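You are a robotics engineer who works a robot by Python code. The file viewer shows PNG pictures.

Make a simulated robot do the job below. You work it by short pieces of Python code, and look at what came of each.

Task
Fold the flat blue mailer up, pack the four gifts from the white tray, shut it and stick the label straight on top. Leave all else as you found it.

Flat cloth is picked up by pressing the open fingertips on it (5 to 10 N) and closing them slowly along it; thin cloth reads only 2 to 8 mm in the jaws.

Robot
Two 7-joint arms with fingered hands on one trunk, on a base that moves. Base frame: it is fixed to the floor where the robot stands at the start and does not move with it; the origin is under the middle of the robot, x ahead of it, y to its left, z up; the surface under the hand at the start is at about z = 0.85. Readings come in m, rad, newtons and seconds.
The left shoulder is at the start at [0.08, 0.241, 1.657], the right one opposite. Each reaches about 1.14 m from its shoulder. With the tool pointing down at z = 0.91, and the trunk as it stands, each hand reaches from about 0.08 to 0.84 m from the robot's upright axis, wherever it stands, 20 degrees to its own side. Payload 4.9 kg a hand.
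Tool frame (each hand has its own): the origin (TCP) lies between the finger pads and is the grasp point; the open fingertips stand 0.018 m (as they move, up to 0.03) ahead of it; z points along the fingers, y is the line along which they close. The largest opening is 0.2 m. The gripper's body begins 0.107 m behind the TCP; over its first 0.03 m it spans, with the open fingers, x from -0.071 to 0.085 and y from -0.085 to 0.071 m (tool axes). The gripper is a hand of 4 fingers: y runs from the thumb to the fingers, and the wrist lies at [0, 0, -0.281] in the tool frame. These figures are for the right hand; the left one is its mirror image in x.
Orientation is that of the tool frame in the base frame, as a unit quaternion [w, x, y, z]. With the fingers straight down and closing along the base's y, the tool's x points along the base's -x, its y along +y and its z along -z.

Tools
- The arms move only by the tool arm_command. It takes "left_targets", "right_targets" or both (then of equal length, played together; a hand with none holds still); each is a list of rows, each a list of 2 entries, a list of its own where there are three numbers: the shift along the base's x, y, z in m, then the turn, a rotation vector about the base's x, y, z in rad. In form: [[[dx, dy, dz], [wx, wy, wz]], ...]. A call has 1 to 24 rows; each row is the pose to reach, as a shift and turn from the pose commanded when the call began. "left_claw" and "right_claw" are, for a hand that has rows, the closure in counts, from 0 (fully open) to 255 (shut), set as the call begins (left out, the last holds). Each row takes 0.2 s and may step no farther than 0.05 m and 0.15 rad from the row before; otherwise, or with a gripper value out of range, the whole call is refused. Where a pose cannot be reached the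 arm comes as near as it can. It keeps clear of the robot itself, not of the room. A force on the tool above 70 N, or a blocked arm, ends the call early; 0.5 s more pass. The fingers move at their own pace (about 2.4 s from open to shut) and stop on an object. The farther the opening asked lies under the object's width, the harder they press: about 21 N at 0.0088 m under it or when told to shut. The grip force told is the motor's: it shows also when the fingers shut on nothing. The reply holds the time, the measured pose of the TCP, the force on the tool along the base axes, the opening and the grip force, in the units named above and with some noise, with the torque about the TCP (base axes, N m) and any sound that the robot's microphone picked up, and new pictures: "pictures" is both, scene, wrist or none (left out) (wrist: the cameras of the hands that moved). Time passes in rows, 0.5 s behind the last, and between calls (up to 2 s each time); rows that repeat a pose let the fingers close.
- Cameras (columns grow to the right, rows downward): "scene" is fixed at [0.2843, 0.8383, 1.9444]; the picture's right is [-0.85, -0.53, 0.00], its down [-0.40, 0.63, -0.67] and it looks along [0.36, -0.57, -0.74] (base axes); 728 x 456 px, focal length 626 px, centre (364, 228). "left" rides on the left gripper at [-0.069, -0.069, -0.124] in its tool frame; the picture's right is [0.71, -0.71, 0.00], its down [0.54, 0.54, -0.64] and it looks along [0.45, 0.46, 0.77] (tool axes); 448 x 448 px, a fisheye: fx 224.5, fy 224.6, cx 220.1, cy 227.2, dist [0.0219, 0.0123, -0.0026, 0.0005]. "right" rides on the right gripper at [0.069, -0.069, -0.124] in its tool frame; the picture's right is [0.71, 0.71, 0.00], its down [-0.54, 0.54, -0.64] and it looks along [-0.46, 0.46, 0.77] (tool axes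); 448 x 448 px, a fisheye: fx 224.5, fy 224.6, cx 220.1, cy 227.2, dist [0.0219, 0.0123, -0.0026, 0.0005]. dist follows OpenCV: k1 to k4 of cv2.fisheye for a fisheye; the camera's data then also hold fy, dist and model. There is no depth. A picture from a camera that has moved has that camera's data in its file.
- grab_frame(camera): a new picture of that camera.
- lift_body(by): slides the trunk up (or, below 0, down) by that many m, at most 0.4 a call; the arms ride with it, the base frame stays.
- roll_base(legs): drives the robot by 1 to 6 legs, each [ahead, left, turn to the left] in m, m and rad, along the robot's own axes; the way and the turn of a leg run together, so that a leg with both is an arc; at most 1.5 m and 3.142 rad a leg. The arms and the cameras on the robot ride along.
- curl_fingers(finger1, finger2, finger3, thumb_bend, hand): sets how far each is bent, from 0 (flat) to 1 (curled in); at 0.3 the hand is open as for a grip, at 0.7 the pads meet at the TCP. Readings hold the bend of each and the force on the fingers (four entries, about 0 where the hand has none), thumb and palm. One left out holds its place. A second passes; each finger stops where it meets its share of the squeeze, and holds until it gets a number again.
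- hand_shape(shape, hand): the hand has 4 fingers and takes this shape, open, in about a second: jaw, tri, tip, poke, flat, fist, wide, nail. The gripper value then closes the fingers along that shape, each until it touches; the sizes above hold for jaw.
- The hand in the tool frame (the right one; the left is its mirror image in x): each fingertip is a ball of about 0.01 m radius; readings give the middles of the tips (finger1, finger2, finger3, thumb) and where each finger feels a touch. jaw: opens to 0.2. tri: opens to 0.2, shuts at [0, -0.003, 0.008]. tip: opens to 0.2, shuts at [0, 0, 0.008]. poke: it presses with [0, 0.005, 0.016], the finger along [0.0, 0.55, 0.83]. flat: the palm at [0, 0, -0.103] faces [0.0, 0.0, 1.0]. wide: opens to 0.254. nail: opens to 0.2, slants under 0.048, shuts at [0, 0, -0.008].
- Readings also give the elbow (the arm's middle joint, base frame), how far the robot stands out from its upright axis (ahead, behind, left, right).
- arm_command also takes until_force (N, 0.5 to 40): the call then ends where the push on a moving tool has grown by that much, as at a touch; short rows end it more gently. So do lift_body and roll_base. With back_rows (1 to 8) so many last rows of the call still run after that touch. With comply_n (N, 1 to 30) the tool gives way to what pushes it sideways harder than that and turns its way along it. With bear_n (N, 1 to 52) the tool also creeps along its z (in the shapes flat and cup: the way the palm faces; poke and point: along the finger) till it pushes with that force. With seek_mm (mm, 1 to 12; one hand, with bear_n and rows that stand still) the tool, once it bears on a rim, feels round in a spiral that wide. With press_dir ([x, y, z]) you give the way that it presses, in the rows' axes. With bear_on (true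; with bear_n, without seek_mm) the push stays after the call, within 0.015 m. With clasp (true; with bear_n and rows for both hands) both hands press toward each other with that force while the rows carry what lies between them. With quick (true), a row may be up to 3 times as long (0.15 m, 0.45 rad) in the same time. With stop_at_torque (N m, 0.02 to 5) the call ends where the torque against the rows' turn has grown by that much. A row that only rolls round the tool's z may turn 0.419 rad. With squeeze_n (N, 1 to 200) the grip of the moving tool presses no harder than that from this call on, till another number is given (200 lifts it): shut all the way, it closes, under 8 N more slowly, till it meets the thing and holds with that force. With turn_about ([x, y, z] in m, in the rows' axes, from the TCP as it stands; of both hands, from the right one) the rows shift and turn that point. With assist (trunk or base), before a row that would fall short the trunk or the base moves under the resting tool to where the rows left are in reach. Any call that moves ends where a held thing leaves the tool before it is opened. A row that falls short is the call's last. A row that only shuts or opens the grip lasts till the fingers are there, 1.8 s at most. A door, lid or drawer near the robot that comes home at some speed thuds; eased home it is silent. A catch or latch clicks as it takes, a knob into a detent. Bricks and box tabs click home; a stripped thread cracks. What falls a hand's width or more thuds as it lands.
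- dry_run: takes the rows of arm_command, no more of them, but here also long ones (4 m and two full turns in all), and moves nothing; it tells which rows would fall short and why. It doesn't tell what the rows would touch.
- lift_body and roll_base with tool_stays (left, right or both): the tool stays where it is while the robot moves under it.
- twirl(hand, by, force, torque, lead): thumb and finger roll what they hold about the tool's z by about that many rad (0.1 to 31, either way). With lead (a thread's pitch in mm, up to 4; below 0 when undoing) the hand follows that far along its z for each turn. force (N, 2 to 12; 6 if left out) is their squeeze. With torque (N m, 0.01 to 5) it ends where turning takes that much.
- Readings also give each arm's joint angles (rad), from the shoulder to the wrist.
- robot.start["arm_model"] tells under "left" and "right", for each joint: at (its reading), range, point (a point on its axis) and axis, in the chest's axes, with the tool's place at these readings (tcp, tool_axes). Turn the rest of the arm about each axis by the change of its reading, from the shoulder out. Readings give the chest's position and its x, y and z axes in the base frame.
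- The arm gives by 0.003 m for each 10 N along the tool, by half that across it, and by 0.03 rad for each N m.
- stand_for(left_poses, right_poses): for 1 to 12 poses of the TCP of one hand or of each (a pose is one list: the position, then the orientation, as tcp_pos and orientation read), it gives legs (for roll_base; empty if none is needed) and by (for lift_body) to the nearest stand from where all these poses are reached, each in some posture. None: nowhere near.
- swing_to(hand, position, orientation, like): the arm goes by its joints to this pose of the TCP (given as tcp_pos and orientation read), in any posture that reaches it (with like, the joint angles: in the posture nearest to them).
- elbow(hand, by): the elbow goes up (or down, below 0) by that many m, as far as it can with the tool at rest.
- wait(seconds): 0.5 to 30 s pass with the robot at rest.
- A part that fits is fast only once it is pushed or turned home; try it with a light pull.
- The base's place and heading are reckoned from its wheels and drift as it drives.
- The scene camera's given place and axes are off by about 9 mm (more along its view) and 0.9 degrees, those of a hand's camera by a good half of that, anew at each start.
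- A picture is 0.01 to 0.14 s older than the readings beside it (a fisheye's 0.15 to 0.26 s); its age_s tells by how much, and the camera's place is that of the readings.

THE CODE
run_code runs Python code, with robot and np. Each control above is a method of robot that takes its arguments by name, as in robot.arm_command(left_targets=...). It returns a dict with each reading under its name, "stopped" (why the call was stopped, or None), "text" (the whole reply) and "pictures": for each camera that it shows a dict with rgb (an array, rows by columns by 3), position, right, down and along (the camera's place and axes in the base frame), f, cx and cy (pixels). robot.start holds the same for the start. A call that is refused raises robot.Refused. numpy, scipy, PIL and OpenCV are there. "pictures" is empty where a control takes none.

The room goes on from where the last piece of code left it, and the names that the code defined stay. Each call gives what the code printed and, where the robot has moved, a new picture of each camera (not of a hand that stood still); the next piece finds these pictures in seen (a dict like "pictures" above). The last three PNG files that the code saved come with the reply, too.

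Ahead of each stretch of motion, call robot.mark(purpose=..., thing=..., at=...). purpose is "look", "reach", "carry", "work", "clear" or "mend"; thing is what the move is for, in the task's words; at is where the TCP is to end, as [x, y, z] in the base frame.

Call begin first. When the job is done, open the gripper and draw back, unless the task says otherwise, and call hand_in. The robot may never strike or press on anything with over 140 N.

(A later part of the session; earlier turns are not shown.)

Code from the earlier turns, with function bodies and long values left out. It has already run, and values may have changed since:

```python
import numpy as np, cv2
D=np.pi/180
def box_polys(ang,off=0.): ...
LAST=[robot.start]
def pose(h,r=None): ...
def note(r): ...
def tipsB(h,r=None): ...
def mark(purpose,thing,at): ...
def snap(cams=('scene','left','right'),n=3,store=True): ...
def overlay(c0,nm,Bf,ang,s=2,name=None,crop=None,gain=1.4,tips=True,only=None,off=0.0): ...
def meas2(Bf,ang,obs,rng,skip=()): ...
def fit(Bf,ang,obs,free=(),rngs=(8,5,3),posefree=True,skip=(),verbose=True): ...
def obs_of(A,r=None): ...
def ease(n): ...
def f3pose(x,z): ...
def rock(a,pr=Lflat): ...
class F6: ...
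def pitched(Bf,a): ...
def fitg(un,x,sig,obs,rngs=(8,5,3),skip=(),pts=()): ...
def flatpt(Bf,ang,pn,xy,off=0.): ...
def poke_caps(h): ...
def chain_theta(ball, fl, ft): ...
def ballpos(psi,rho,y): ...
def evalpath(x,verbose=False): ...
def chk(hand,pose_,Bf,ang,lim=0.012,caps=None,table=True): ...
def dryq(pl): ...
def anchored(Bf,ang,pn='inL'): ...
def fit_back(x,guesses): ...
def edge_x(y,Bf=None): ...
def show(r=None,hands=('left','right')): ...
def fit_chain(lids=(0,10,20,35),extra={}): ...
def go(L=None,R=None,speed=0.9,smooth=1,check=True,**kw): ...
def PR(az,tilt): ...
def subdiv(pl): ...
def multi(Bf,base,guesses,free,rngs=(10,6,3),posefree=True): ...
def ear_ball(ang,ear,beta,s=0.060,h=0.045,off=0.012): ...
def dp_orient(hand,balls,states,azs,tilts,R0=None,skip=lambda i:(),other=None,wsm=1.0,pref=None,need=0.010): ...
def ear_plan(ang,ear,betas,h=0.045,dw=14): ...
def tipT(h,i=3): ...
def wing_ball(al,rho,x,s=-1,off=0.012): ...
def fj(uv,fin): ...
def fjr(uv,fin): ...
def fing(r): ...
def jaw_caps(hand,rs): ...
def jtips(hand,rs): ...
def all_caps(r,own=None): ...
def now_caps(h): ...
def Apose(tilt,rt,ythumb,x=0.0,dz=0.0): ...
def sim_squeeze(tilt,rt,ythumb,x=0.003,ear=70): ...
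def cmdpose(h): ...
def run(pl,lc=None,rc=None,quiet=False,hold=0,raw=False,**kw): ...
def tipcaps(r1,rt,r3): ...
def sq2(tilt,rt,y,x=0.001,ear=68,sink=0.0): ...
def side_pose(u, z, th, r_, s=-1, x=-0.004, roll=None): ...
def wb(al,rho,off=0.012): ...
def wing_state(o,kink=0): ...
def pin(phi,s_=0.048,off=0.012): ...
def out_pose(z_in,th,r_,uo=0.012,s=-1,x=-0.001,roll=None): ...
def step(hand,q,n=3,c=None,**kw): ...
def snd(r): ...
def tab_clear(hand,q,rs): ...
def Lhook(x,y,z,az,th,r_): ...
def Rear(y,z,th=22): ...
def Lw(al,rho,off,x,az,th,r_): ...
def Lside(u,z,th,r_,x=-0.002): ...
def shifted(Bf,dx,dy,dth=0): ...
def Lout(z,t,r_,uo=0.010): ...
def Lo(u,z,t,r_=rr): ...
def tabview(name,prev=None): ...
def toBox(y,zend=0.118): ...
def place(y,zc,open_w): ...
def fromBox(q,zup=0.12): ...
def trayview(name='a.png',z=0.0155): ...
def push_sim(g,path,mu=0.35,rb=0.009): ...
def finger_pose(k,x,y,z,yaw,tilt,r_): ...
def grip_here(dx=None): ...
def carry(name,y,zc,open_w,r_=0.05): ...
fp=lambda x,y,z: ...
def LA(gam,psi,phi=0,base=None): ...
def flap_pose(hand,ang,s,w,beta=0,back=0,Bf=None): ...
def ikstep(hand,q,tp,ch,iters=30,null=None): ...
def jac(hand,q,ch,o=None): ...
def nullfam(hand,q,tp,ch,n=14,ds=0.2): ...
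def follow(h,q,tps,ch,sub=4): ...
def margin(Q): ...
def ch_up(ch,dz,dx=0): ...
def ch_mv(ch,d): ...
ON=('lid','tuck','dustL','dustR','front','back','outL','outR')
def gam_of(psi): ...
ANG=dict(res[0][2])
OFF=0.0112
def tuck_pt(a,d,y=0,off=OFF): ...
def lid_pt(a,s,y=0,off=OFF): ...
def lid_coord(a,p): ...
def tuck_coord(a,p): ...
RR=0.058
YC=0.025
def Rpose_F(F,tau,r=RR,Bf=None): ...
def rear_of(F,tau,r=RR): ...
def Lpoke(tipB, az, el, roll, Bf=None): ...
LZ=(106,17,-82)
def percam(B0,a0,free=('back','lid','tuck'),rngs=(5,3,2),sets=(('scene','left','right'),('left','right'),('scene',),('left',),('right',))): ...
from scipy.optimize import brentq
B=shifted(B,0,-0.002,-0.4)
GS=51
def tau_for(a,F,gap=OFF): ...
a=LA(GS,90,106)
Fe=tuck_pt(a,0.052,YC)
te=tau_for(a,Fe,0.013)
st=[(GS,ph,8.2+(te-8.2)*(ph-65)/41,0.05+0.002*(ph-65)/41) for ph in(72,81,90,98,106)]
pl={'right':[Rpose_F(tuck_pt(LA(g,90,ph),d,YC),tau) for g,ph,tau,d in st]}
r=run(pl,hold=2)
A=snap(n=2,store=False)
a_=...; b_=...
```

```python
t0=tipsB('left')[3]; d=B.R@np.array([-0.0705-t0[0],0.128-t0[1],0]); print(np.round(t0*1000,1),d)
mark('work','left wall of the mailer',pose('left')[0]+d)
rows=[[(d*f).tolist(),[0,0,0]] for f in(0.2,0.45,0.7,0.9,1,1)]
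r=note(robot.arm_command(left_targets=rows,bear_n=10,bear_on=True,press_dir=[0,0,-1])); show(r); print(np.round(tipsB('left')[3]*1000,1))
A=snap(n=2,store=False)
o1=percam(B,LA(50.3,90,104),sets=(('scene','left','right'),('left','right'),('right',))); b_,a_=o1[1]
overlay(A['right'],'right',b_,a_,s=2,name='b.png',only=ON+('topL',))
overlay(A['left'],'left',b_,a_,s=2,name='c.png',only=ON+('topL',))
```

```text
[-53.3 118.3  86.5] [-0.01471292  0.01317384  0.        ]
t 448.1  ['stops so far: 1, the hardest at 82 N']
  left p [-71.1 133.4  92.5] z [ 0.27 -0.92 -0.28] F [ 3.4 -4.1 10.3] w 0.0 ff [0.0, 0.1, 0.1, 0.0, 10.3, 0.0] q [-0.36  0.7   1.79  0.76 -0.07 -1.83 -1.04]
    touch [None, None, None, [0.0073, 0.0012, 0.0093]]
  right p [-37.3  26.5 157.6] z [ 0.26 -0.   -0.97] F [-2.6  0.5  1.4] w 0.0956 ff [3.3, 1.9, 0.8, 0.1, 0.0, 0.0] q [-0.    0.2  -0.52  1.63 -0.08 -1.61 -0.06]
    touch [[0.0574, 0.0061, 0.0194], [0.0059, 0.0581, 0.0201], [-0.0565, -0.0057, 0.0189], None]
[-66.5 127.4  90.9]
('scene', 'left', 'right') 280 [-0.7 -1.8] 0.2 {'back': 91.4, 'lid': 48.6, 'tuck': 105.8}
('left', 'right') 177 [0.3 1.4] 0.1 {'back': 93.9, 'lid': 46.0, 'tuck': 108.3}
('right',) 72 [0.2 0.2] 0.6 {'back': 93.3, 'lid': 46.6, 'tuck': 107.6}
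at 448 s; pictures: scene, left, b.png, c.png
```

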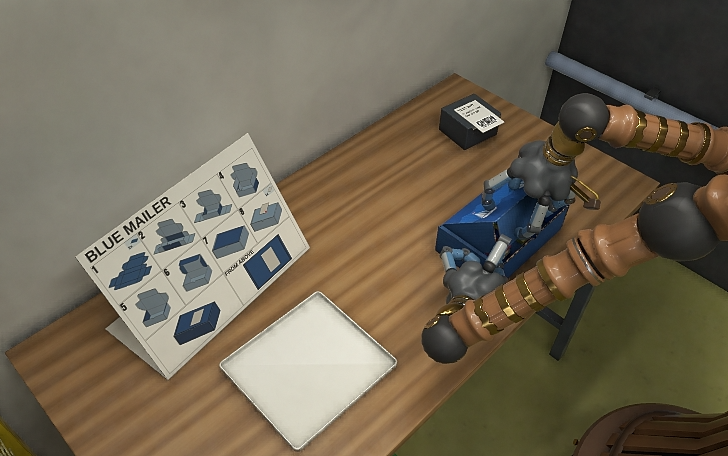

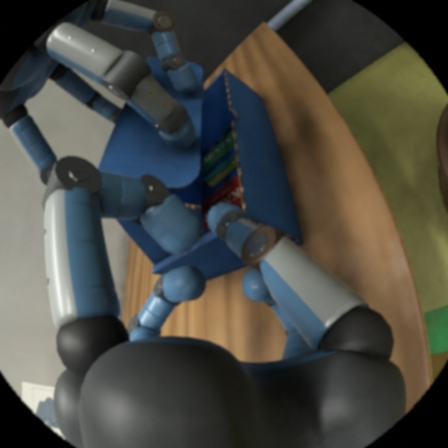

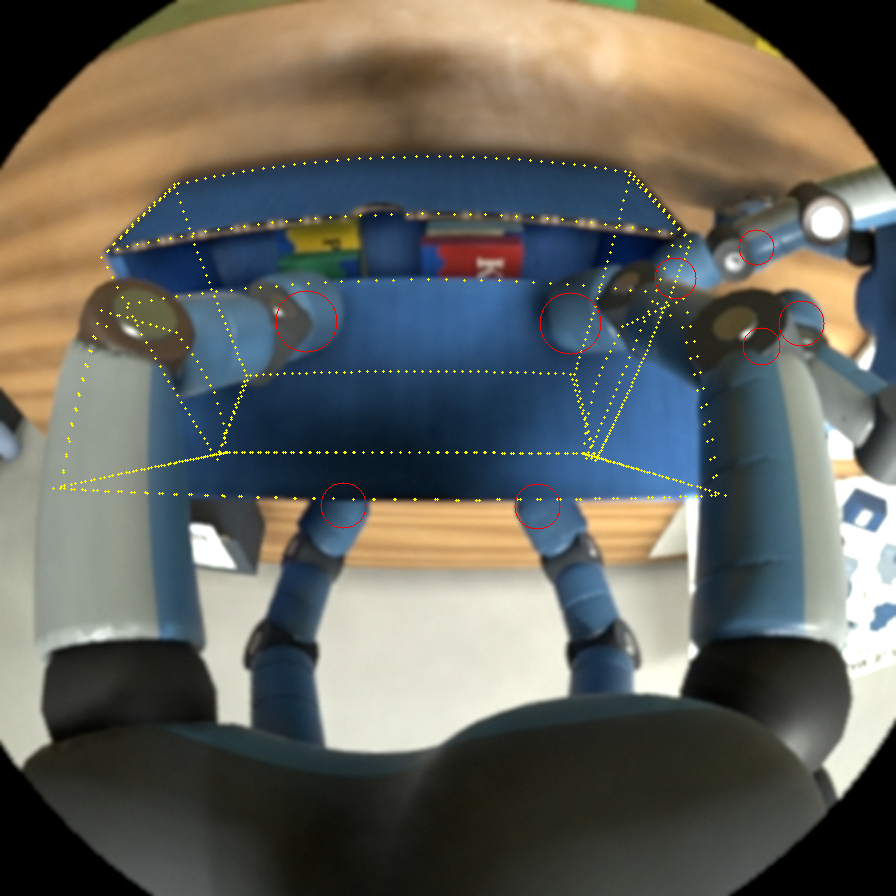

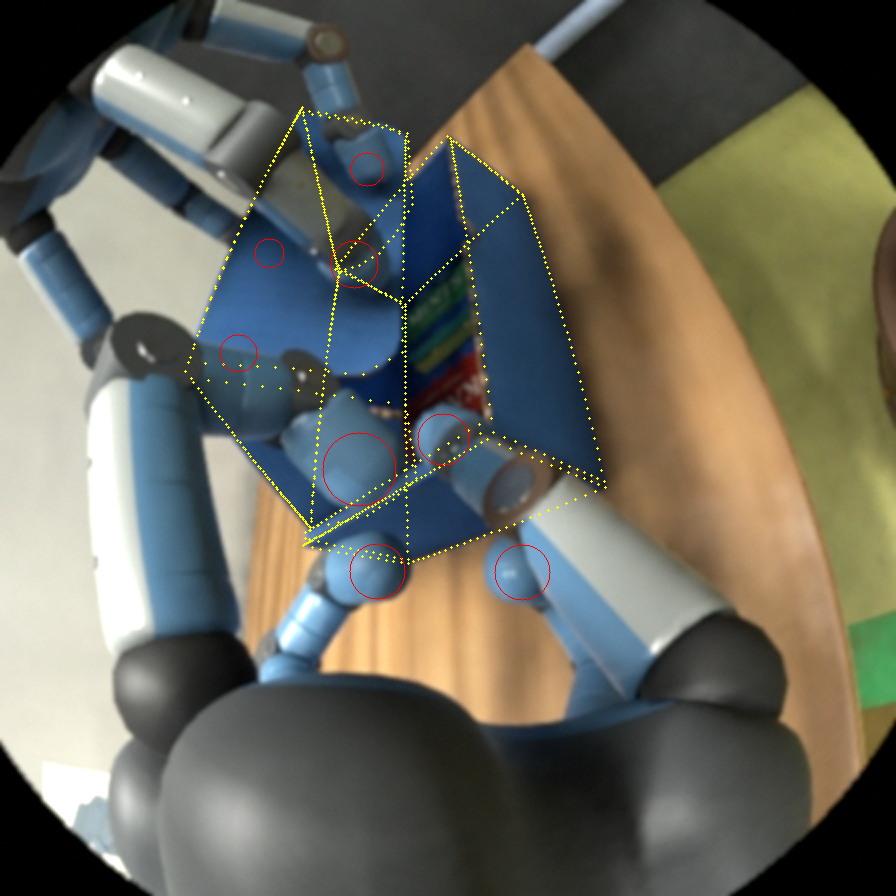

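```python
ANG.update(back=92)
a=LA(50,90,106); tb=tipsB('right'); print([np.round(np.array(tuck_coord(a,t))*1000,1) for t in tb[[0,3]]],[np.round(np.array(lid_coord(a,t))*1000,1) for t in tb[[1,2]]])
for g,ph,d in[(50,106,.052),(53,108,.05),(56,110,.048),(59,111,.046),(62,111,.044),(65,110,.042),(68,108,.039),(71,106,.035)]:
    a=LA(g,90,ph); F=tuck_pt(a,d,YC); t=tau_for(a,F,0.0115); q=Rpose_F(F,t)
    print(g,ph,'F',np.round(F*1000),'tau',round(t,1),'rear s',round(lid_coord(a,rear_of(F,t))[0]*1000),'tip',np.round(tuck_pt(a,0.075,0,0)*1000),chk('right',q,B,a,caps=jaw_caps('right',RR),lim=0.012),chk('left',pose('left'),B,a,lim=0.004))
```

```text
[array([54.1,  9.7]), array([53.8, 10.4])] [array([108.3,  12.2]), array([108. ,  12.1])]
50 106 F [-75.  25. 141.] tau 11.9 rear s 106 tip [-74.   0. 116.] {'lid': (-0.5, 6), 'tuck': (-0.8, 14)} {'earFL': (1.7, 14), 'outL': (-3.8, 14), 'topL': (-4.0, 14), 'inL': (-2.0, 14), 'dustL': (3.9, 14)}
53 108 F [-75.  25. 134.] tau 12.7 rear s 102 tip [-73.   0. 107.] {'lid': (-0.5, 10), 'tuck': (-0.8, 2)} {'earFL': (1.7, 14), 'outL': (-3.8, 14), 'topL': (-4.0, 14), 'inL': (-2.0, 14), 'dustL': (-0.6, 14)}
56 110 F [-76.  25. 127.] tau 13.5 rear s 99 tip [-72.   0.  98.] {'lid': (-0.5, 10), 'tuck': (-0.8, 2)} {'earFL': (1.7, 14), 'outL': (-3.8, 14), 'topL': (-4.0, 14), 'inL': (-2.0, 14), 'dustL': (-2.9, 14)}
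59 111 F [-77.  25. 121.] tau 14.5 rear s 96 tip [-71.   0.  90.] {'lid': (-0.5, 6), 'tuck': (-0.8, 14)} {'earFL': (1.7, 14), 'outL': (-3.8, 14), 'topL': (-4.0, 14), 'inL': (-2.0, 14), 'dustL': (-2.9, 14)}
62 111 F [-79.  25. 114.] tau 15.6 rear s 95 tip [-71.   0.  82.] {'lid': (-0.5, 6), 'tuck': (-0.8, 2)} {'earFL': (1.7, 14), 'outL': (-3.8, 14), 'topL': (-4.0, 14), 'inL': (-2.0, 14), 'dustL': (-2.9, 14)}
65 110 F [-81.  25. 108.] tau 16.9 rear s 95 tip [-72.   0.  74.] {'lid': (-0.5, 6), 'tuck': (-0.8, 14)} {'earFL': (1.7, 14), 'outL': (-3.8, 14), 'topL': (-4.0, 14), 'inL': (-2.0, 14), 'dustL': (-2.9, 14)}
68 108 F [-83.  25. 103.] tau 17.4 rear s 95 tip [-74.   0.  67.] {'front': (9.8, 2), 'lid': (-0.5, 10), 'tuck': (-0.8, 14)} {'earFL': (1.7, 14), 'outL': (-3.8, 14), 'topL': (-4.0, 14), 'inL': (-2.0, 14), 'dustL': (-2.9, 14)}
71 106 F [-85.  25.  99.] tau 17.0 rear s 95 tip [-76.   0.  59.] {'front': (5.8, 2), 'lid': (-0.5, 10), 'tuck': (-0.8, 14)} {'earFL': (1.7, 14), 'outL': (-3.8, 14), 'topL': (-4.0, 14), 'inL': (-2.0, 14), 'dustL': (-2.9, 14)}
at 448 s; pictures: none, as the robot has not moved
```

```python
ps=[]
for g,ph,d in[(52,108,.052),(54,109,.051),(56,110,.049),(58,111,.047),(60,111,.046),(62,111,.044),(64,110,.043),(66,109,.041),(68,108,.039)]:
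    a=LA(g,90,ph); F=tuck_pt(a,d,YC,off=0.0105); t=max(14.5,tau_for(a,F,0.012)); ps.append(Rpose_F(F,t))
mark('work','lid of the mailer',ps[-1][0])
r=run({'right':ps},hold=1,until_force=10); show(r,('left',)); snd(r)
A=snap(n=2,store=False)
o1=percam(B,LA(67,90,108),rngs=(7,4,2),sets=(('scene','left','right'),('left','right'))); b_,a_=o1[0]
overlay(A['scene'],'scene',b_,a_,s=4,crop=(380,60,620,320),name='a.png',only=ON)
overlay(A['right'],'right',b_,None,s=2,name='b.png',tips=False)
overlay(A['left'],'left',b_,None,s=2,name='c.png',tips=False)
```

```text
t 450.0 stopped in row 7 (right hand): the force on the tool changed by as much as was asked; the  ['stops so far: 1, the hardest at 82 N']
  right p [-37.8  24.4 143.9] z [ 0.28  0.   -0.96] F [-0.1  0.1  4.1] w 0.0955 ff [2.8, 2.5, 2.8, 0.1, 0.4, 0.1] q [ 0.    0.18 -0.52  1.61 -0.1  -1.55 -0.06]
    touch [[0.0557, 0.0047, 0.0184], [0.0056, 0.0574, 0.0184], [-0.0578, -0.006, 0.0201], [-0.0063, -0.052, 0.0125]]
t 450.0 stopped in row 7 (right hand): the force on the tool changed by as much as was asked; the  ['stops so far: 1, the hardest at 82 N']
  left p [-70.7 135.4  92.5] z [ 0.27 -0.92 -0.29] F [ 5.1  0.4 12.1] w 0.0 ff [0.0, 0.2, 0.0, 0.0, 13.5, 0.1] q [-0.36  0.7   1.79  0.76 -0.07 -1.83 -1.04]
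    touch [None, None, None, [0.0055, -0.0009, 0.0094]]
('scene', 'left', 'right') 194 [-0.4 -3.6] 0.3 {'back': 92.2, 'lid': 68.9, 'tuck': 112.3}
('left', 'right') 146 [-0.3 -0.5] 0.7 {'back': 82.5, 'lid': 75.0, 'tuck': 99.0}
at 450 s; pictures: scene, right, a.png, b.png, c.png
```

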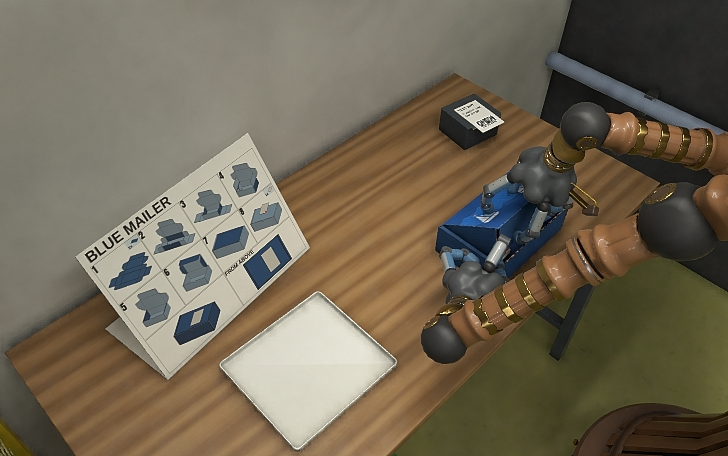

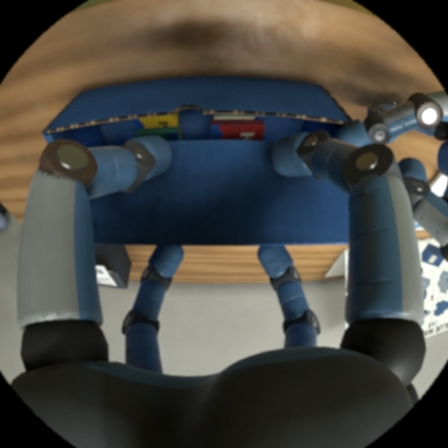

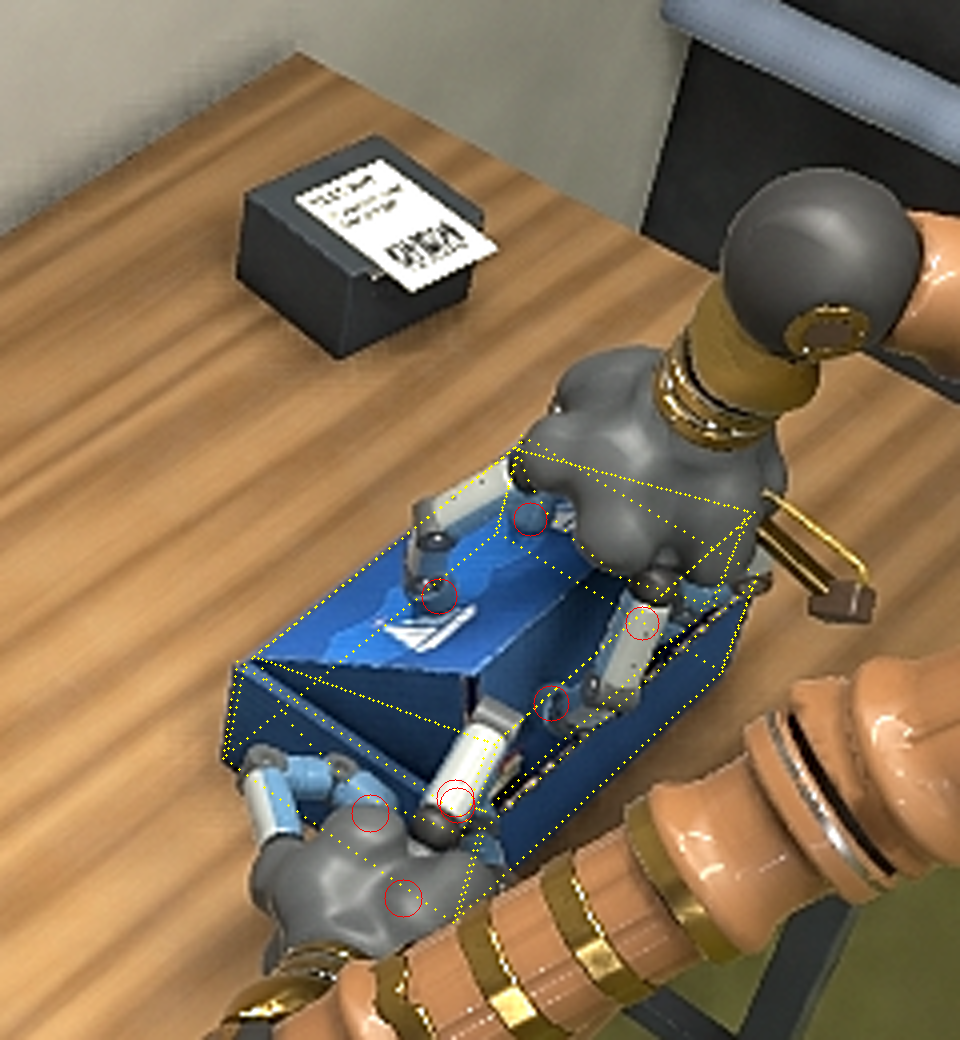

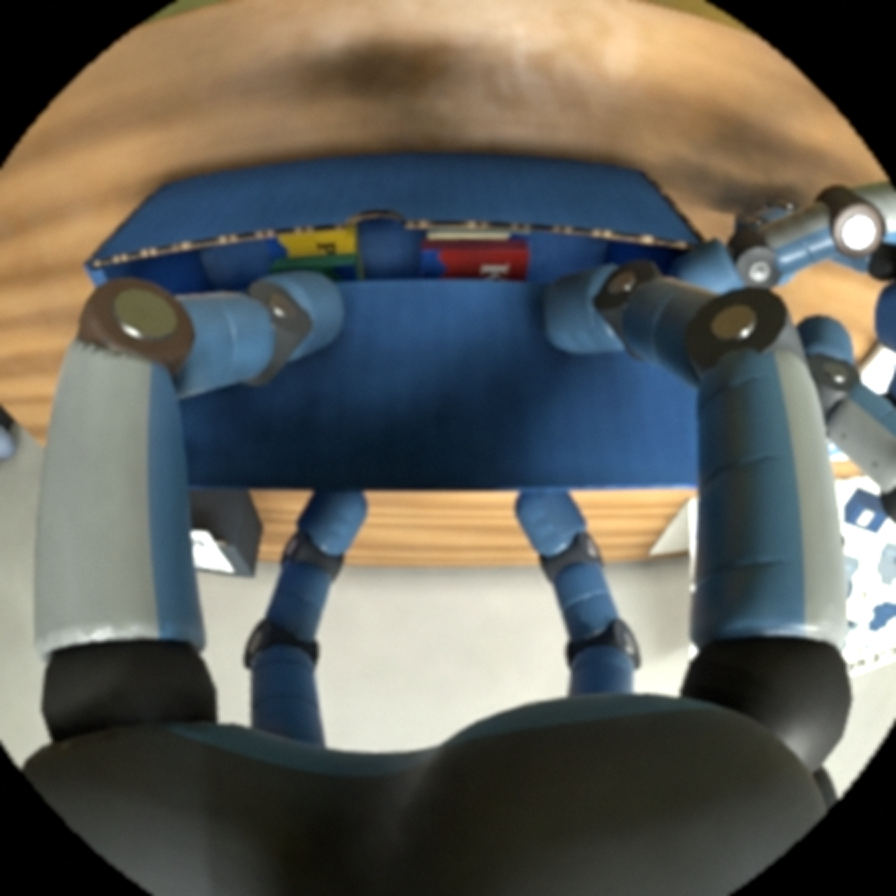

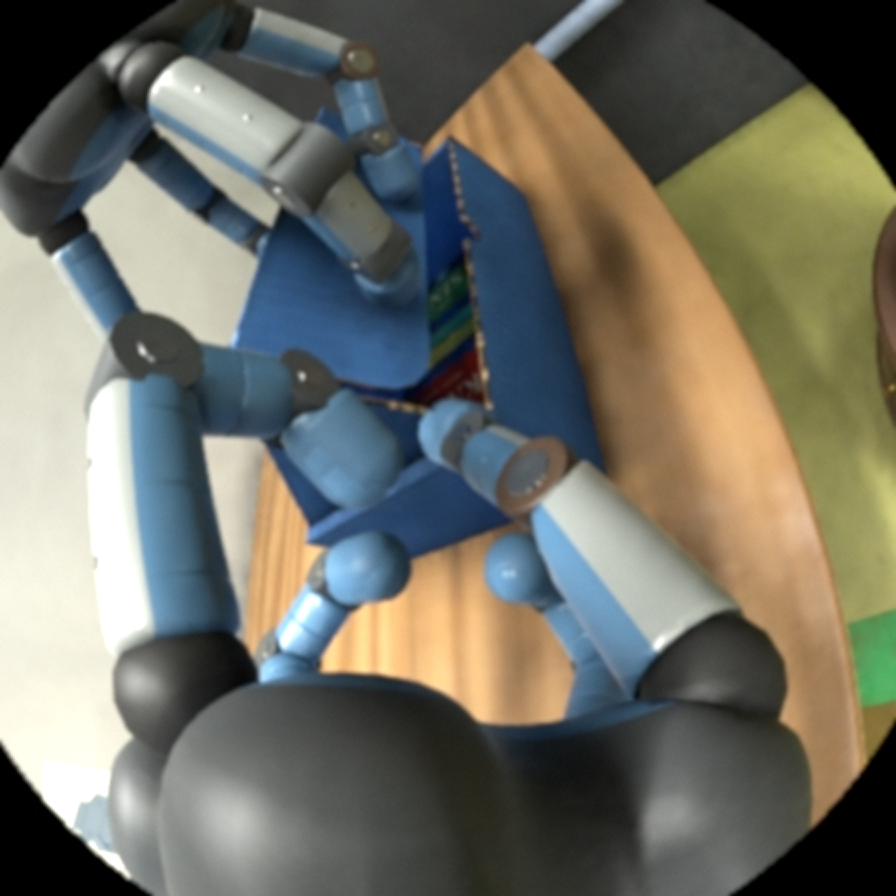

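```python
o1=percam(B,LA(55,90,110),rngs=(5,3,2),free=('back','lid','tuck','dustL'),sets=(('scene','left','right'),('left','right'))); b_,a_=o1[0]
print(LAST[0]['text'][:700])
print(np.round(tipsB('left')[3]*1000,1),np.round(tipsB('right')*1000,1))
a=a_; print(np.round(box_polys(a)['dustL']*1000).tolist(),np.round(box_polys(a)['tuck']*1000).tolist())
overlay(A['scene'],'scene',b_,a_,s=7,crop=(425,160,575,300),name='a.png',only=ON,gain=1.8)
overlay(A['left'],'left',b_,a_,s=6,crop=(130,150,290,290),name='b.png',only=ON+('topL',),gain=2)
overlay(A['left'],'left',b_,None,s=6,crop=(130,150,290,290),name='c.png',tips=False,gain=2.4)
```

```text
('scene', 'left', 'right') 240 [-0.5 -2.8] 0.4 {'back': 92.0, 'lid': 53.4, 'tuck': 111.8, 'dustL': 81.2}
('left', 'right') 184 [-0.6  0.5] 0.8 {'back': 92.5, 'lid': 53.1, 'tuck': 113.4, 'dustL': 82.5}
t: 450.0
left_tcp_pos: [0.4955, 0.0056, 0.9435]
left_orientation: [0.465, 0.588, 0.545, -0.376]
left_force: [5.1, -0.7, 12.1]
left_still pressing with: 10
left_moment: [-0.09, -0.06, 0.06]
left_grip_width: 0.0
left_gripper_force: 0.1
left_shape: poke
left_bend: [0.75, 0.75, 0.75, 0.82]
left_finger forces: [0.0, 0.2, 0.0, 0.0, 13.5, 0.1]
left_fingertips: [[-0.0339, 0.0002, -0.0392], [-0.0005, 0.0343, -0.038], [0.0355, -0.0002, -0.0379], [0.0006, 0.0, 0.008]]
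left_touch: [-, -, -, [0.0055, -0.0009, 0.0094]]
left_joint angles: [-0.358, 0.702, 1.789, 0.759, -0.073, -1.834, -1.045]
left_elbow: [0.2306, 0.0994, 1.3099]
right_tcp_pos: [0.5039, -0.1098, 0.9949]
right_orientation: [0.137, 0.474, 0.86
[-68.5 128.2  89.6] [[-74.2  65.  124.2]
 [  3.   64.9 147.2]
 [  4.  -16.9 147. ]
 [-74.7 -16.9 124.4]]
[[77.0, 120.0, 83.0], [-49.0, 120.0, 170.0], [-69.0, 131.0, 97.0], [-17.0, 131.0, 62.0], [11.0, 129.0, 59.0], [40.0, 126.0, 60.0], [61.0, 123.0, 70.0]] [[-52.0, -116.0, 172.0], [-66.0, -113.0, 113.0], [-69.0, -100.0, 99.0], [-69.0, 100.0, 99.0], [-66.0, 113.0, 113.0], [-52.0, 116.0, 172.0]]
at 450 s; pictures: a.png, b.png, c.png
```

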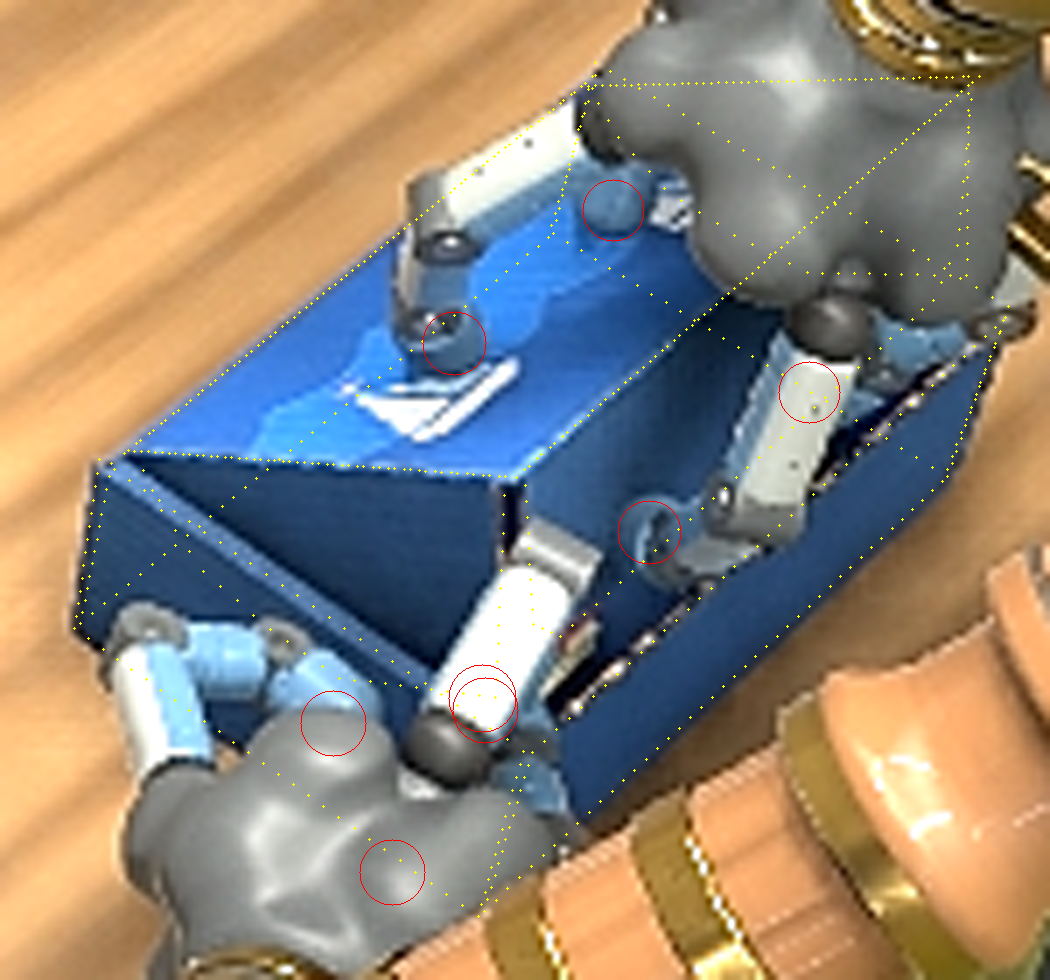

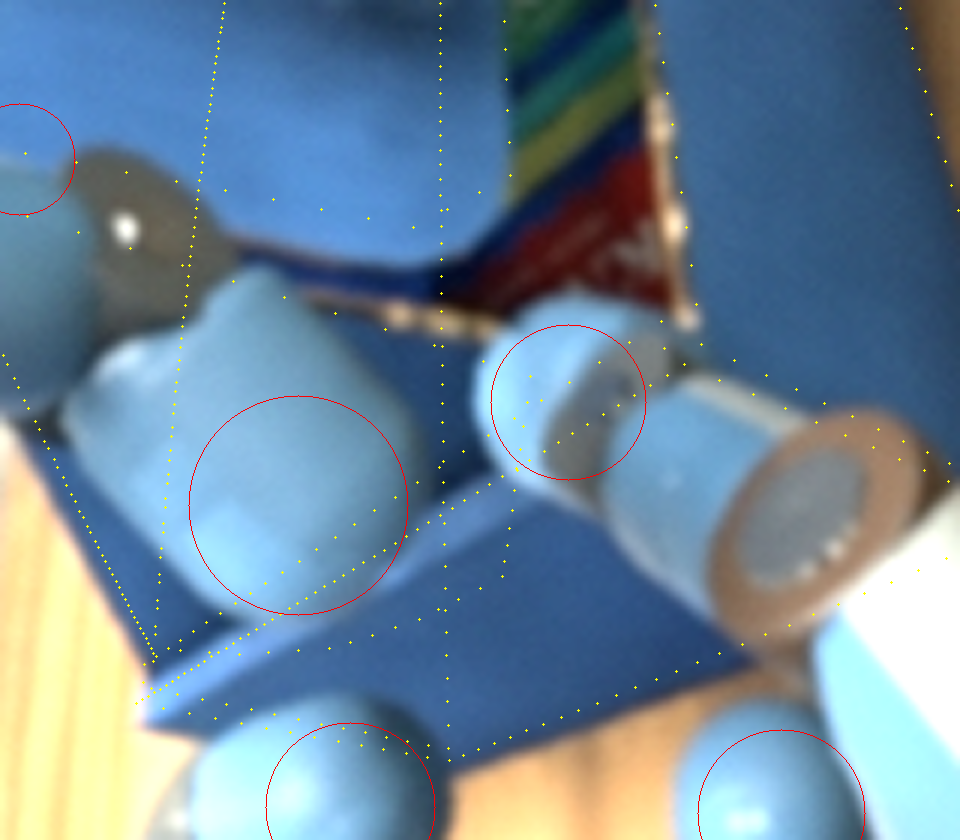

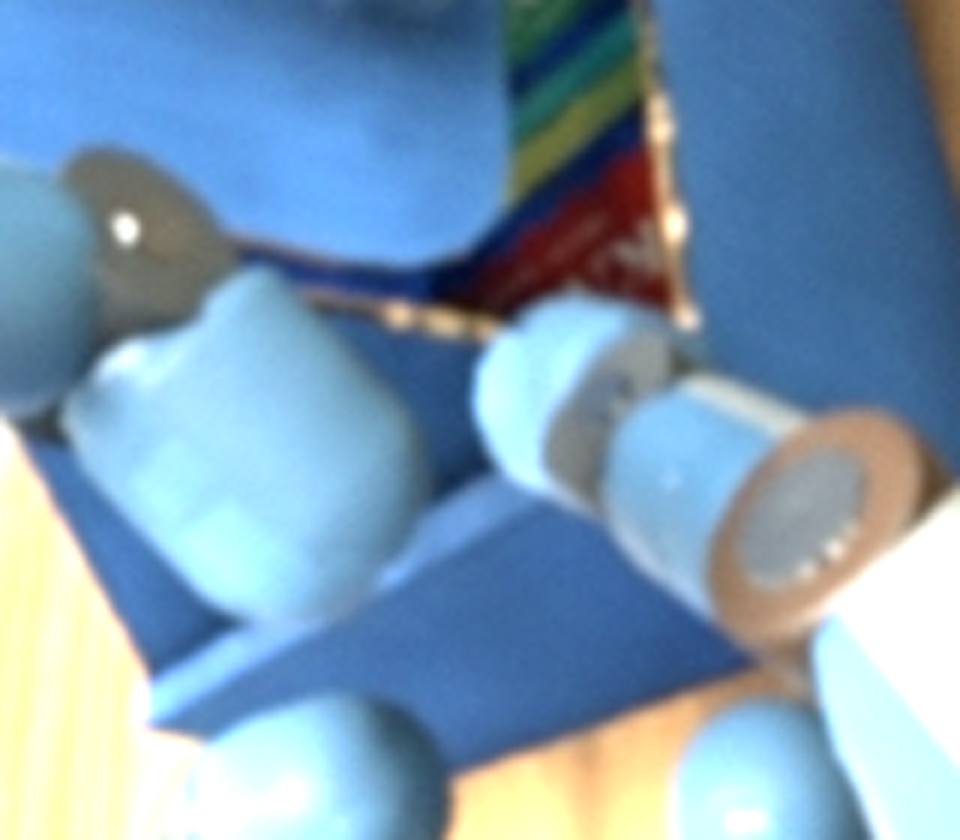

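```python
t0=tipsB('left')[3]
ps=[Lpoke(t0+d,*LZ) for d in(np.array([0,0.002,0.004]),np.array([-0.002,0.012,0.012]),np.array([-0.005,0.03,0.02]))]
mark('clear','left wall of the mailer',ps[-1][0])
r=run({'left':ps},hold=2); show(r,('right',))
A=snap(n=2,store=False)
o1=percam(B,LA(56,90,110),rngs=(5,3,2),sets=(('scene','left','right'),('left','right'))); b_,a_=o1[1]
print('tip',np.round(B.l(b_.w(tuck_pt(a_,0.075,0,0)))*1000),np.round(tuck_pt(a_,0.075,0,0)*1000))
overlay(A['right'],'right',b_,a_,s=2,name='b.png',only=ON)
overlay(A['left'],'left',b_,a_,s=4,crop=(90,40,330,300),name='c.png',only=ON+('topL',),tips=False)
```

```text
t 451.3  ['stops so far: 1, the hardest at 82 N']
  left p [-77.6 165.1 114.4] z [ 0.26 -0.92 -0.3 ] F [-0.2  0.4  0.4] w 0.0 ff [0.1, 0.0, 0.1, 0.1, 0.1, 0.0] q [-0.38  0.71  1.78  0.87 -0.07 -1.92 -1.02]
t 451.3  ['stops so far: 1, the hardest at 82 N']
  right p [-36.5  24.3 142.3] z [ 0.28 -0.   -0.96] F [-1.7 -0.7  4.7] w 0.0957 ff [3.2, 2.3, 1.8, 0.1, 0.2, 0.1] q [ 0.    0.18 -0.52  1.61 -0.1  -1.55 -0.05]
    touch [[0.0568, 0.0054, 0.0182], [0.0058, 0.058, 0.0201], [-0.0563, -0.0058, 0.0193], None]
('scene', 'left', 'right') 244 [-0.6 -1.9] -0.1 {'back': 92.0, 'lid': 54.1, 'tuck': 113.0}
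('left', 'right') 179 [-0.4  2.3] 0.1 {'back': 95.1, 'lid': 50.4, 'tuck': 115.0}
tip [-70.   2.  98.] [-69.   0.  98.]
at 451 s; pictures: scene, left, b.png, c.png
```

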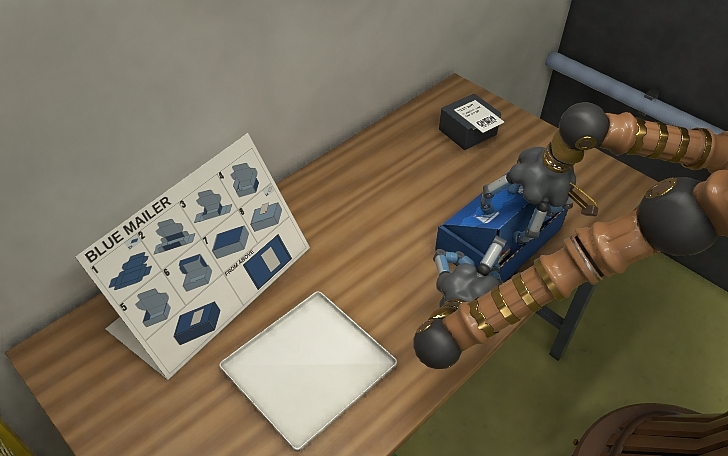

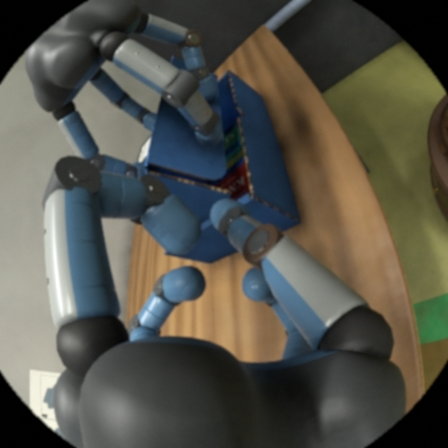

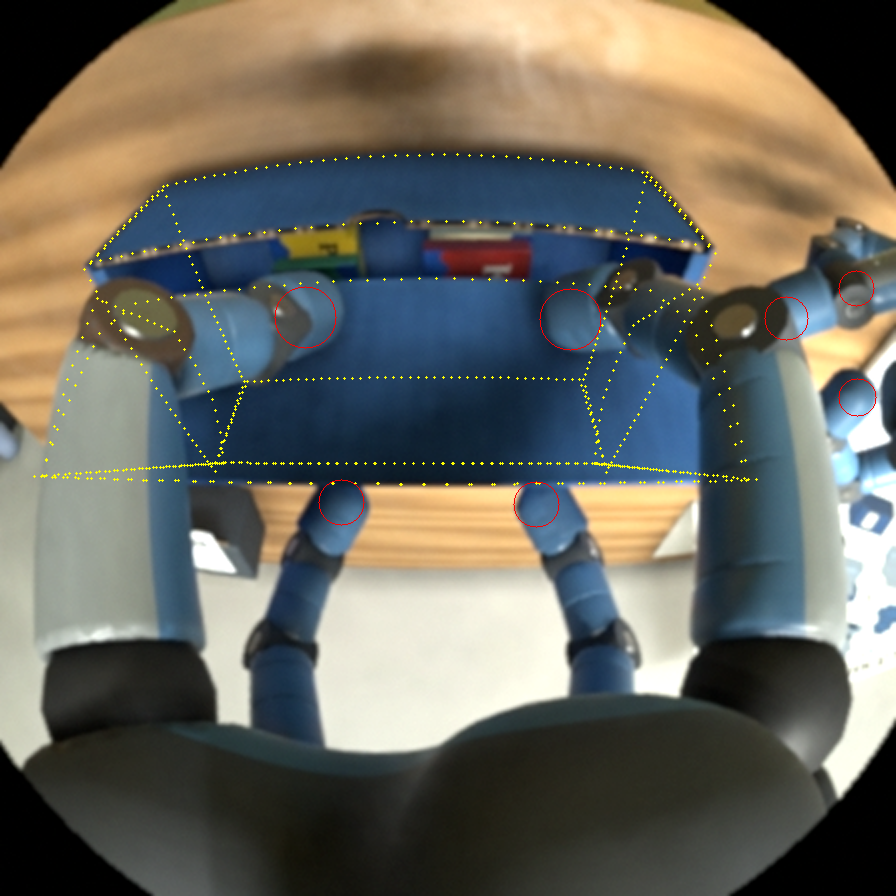

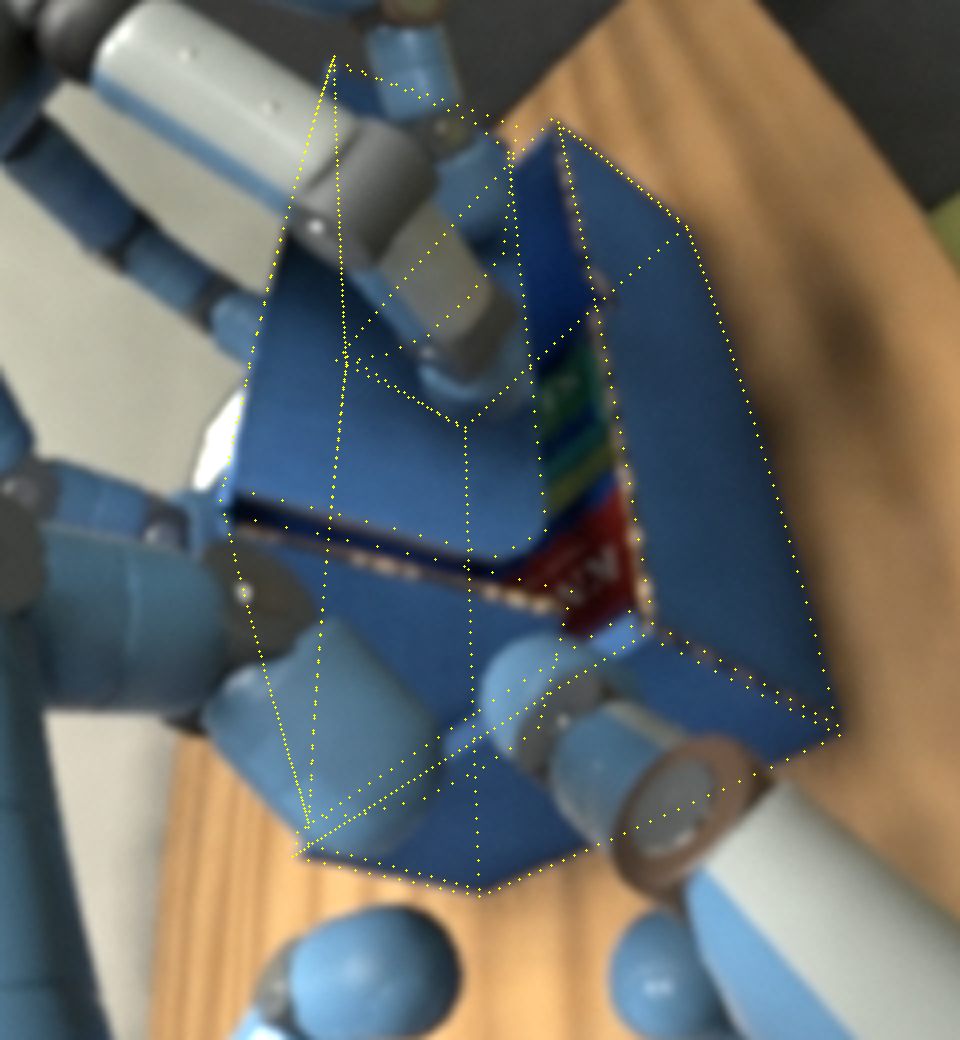

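```python
ps=[]
for g,ph,d in[(58,112,.049),(60,111,.047),(62,111,.045),(64,110,.043),(66,109,.041),(68,108,.039),(70,107,.037)]:
    a=LA(g,90,ph); F=tuck_pt(a,d,YC,off=0.0105); t=max(15.5,tau_for(a,F,0.012)); ps.append(Rpose_F(F,t))
mark('work','lid of the mailer',ps[-1][0])
r=run({'right':ps},hold=1,until_force=10); snd(r)
A=snap(n=2,store=False)
b_,a_=multi(B,LA(69,90,108),[{},{'lid':63,'tuck':112},{'lid':58,'tuck':112}],('back','lid','tuck'),rngs=(6,4,2),posefree=True); print(B.o,B.th/D)
print('tip',np.round(tuck_pt(a_,0.075,0,0)*1000))
overlay(A['scene'],'scene',b_,a_,s=4,crop=(380,60,620,320),name='a.png',only=ON)
overlay(A['right'],'right',b_,None,s=2,name='b.png',tips=False)
overlay(A['left'],'left',b_,None,s=4,crop=(90,40,330,300),name='c.png',tips=False)
```

```text
t 453.2  ['stops so far: 1, the hardest at 82 N']
  right p [-46.8  23.6 123.7] z [ 0.31 -0.   -0.95] F [-0.7  1.3  3.9] w 0.0965 ff [2.3, 4.2, 2.4, 0.0, 1.0, 0.1] q [-0.    0.14 -0.53  1.6  -0.14 -1.49 -0.04]
    touch [[0.054, 0.0069, 0.0142], [0.0055, 0.0581, 0.0188], [-0.0581, -0.006, 0.0189], [-0.0056, -0.0526, 0.0115]]
n 190 [ 536.3 -143.8] -12.5 {'front': 89.0, 'lid': 65.0, 'tuck': 106.5, 'back': 93.4, 'earBR': 90.0, 'earFR': 90.0, 'topR': 90.0, 'inR': 90.0, 'outR': 90.0, 'earBL': 90.0, 'earFL': 90.0, 'dustL': 90.0, 'outL': 90.0, 'inL': 90.0, 'topL': 90.0, 'dustR': 90.0}
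[ 0.5355335  -0.14177133  0.85101723] -12.379059184655631
tip [-78.   0.  66.]
at 453 s; pictures: scene, right, a.png, b.png, c.png
```

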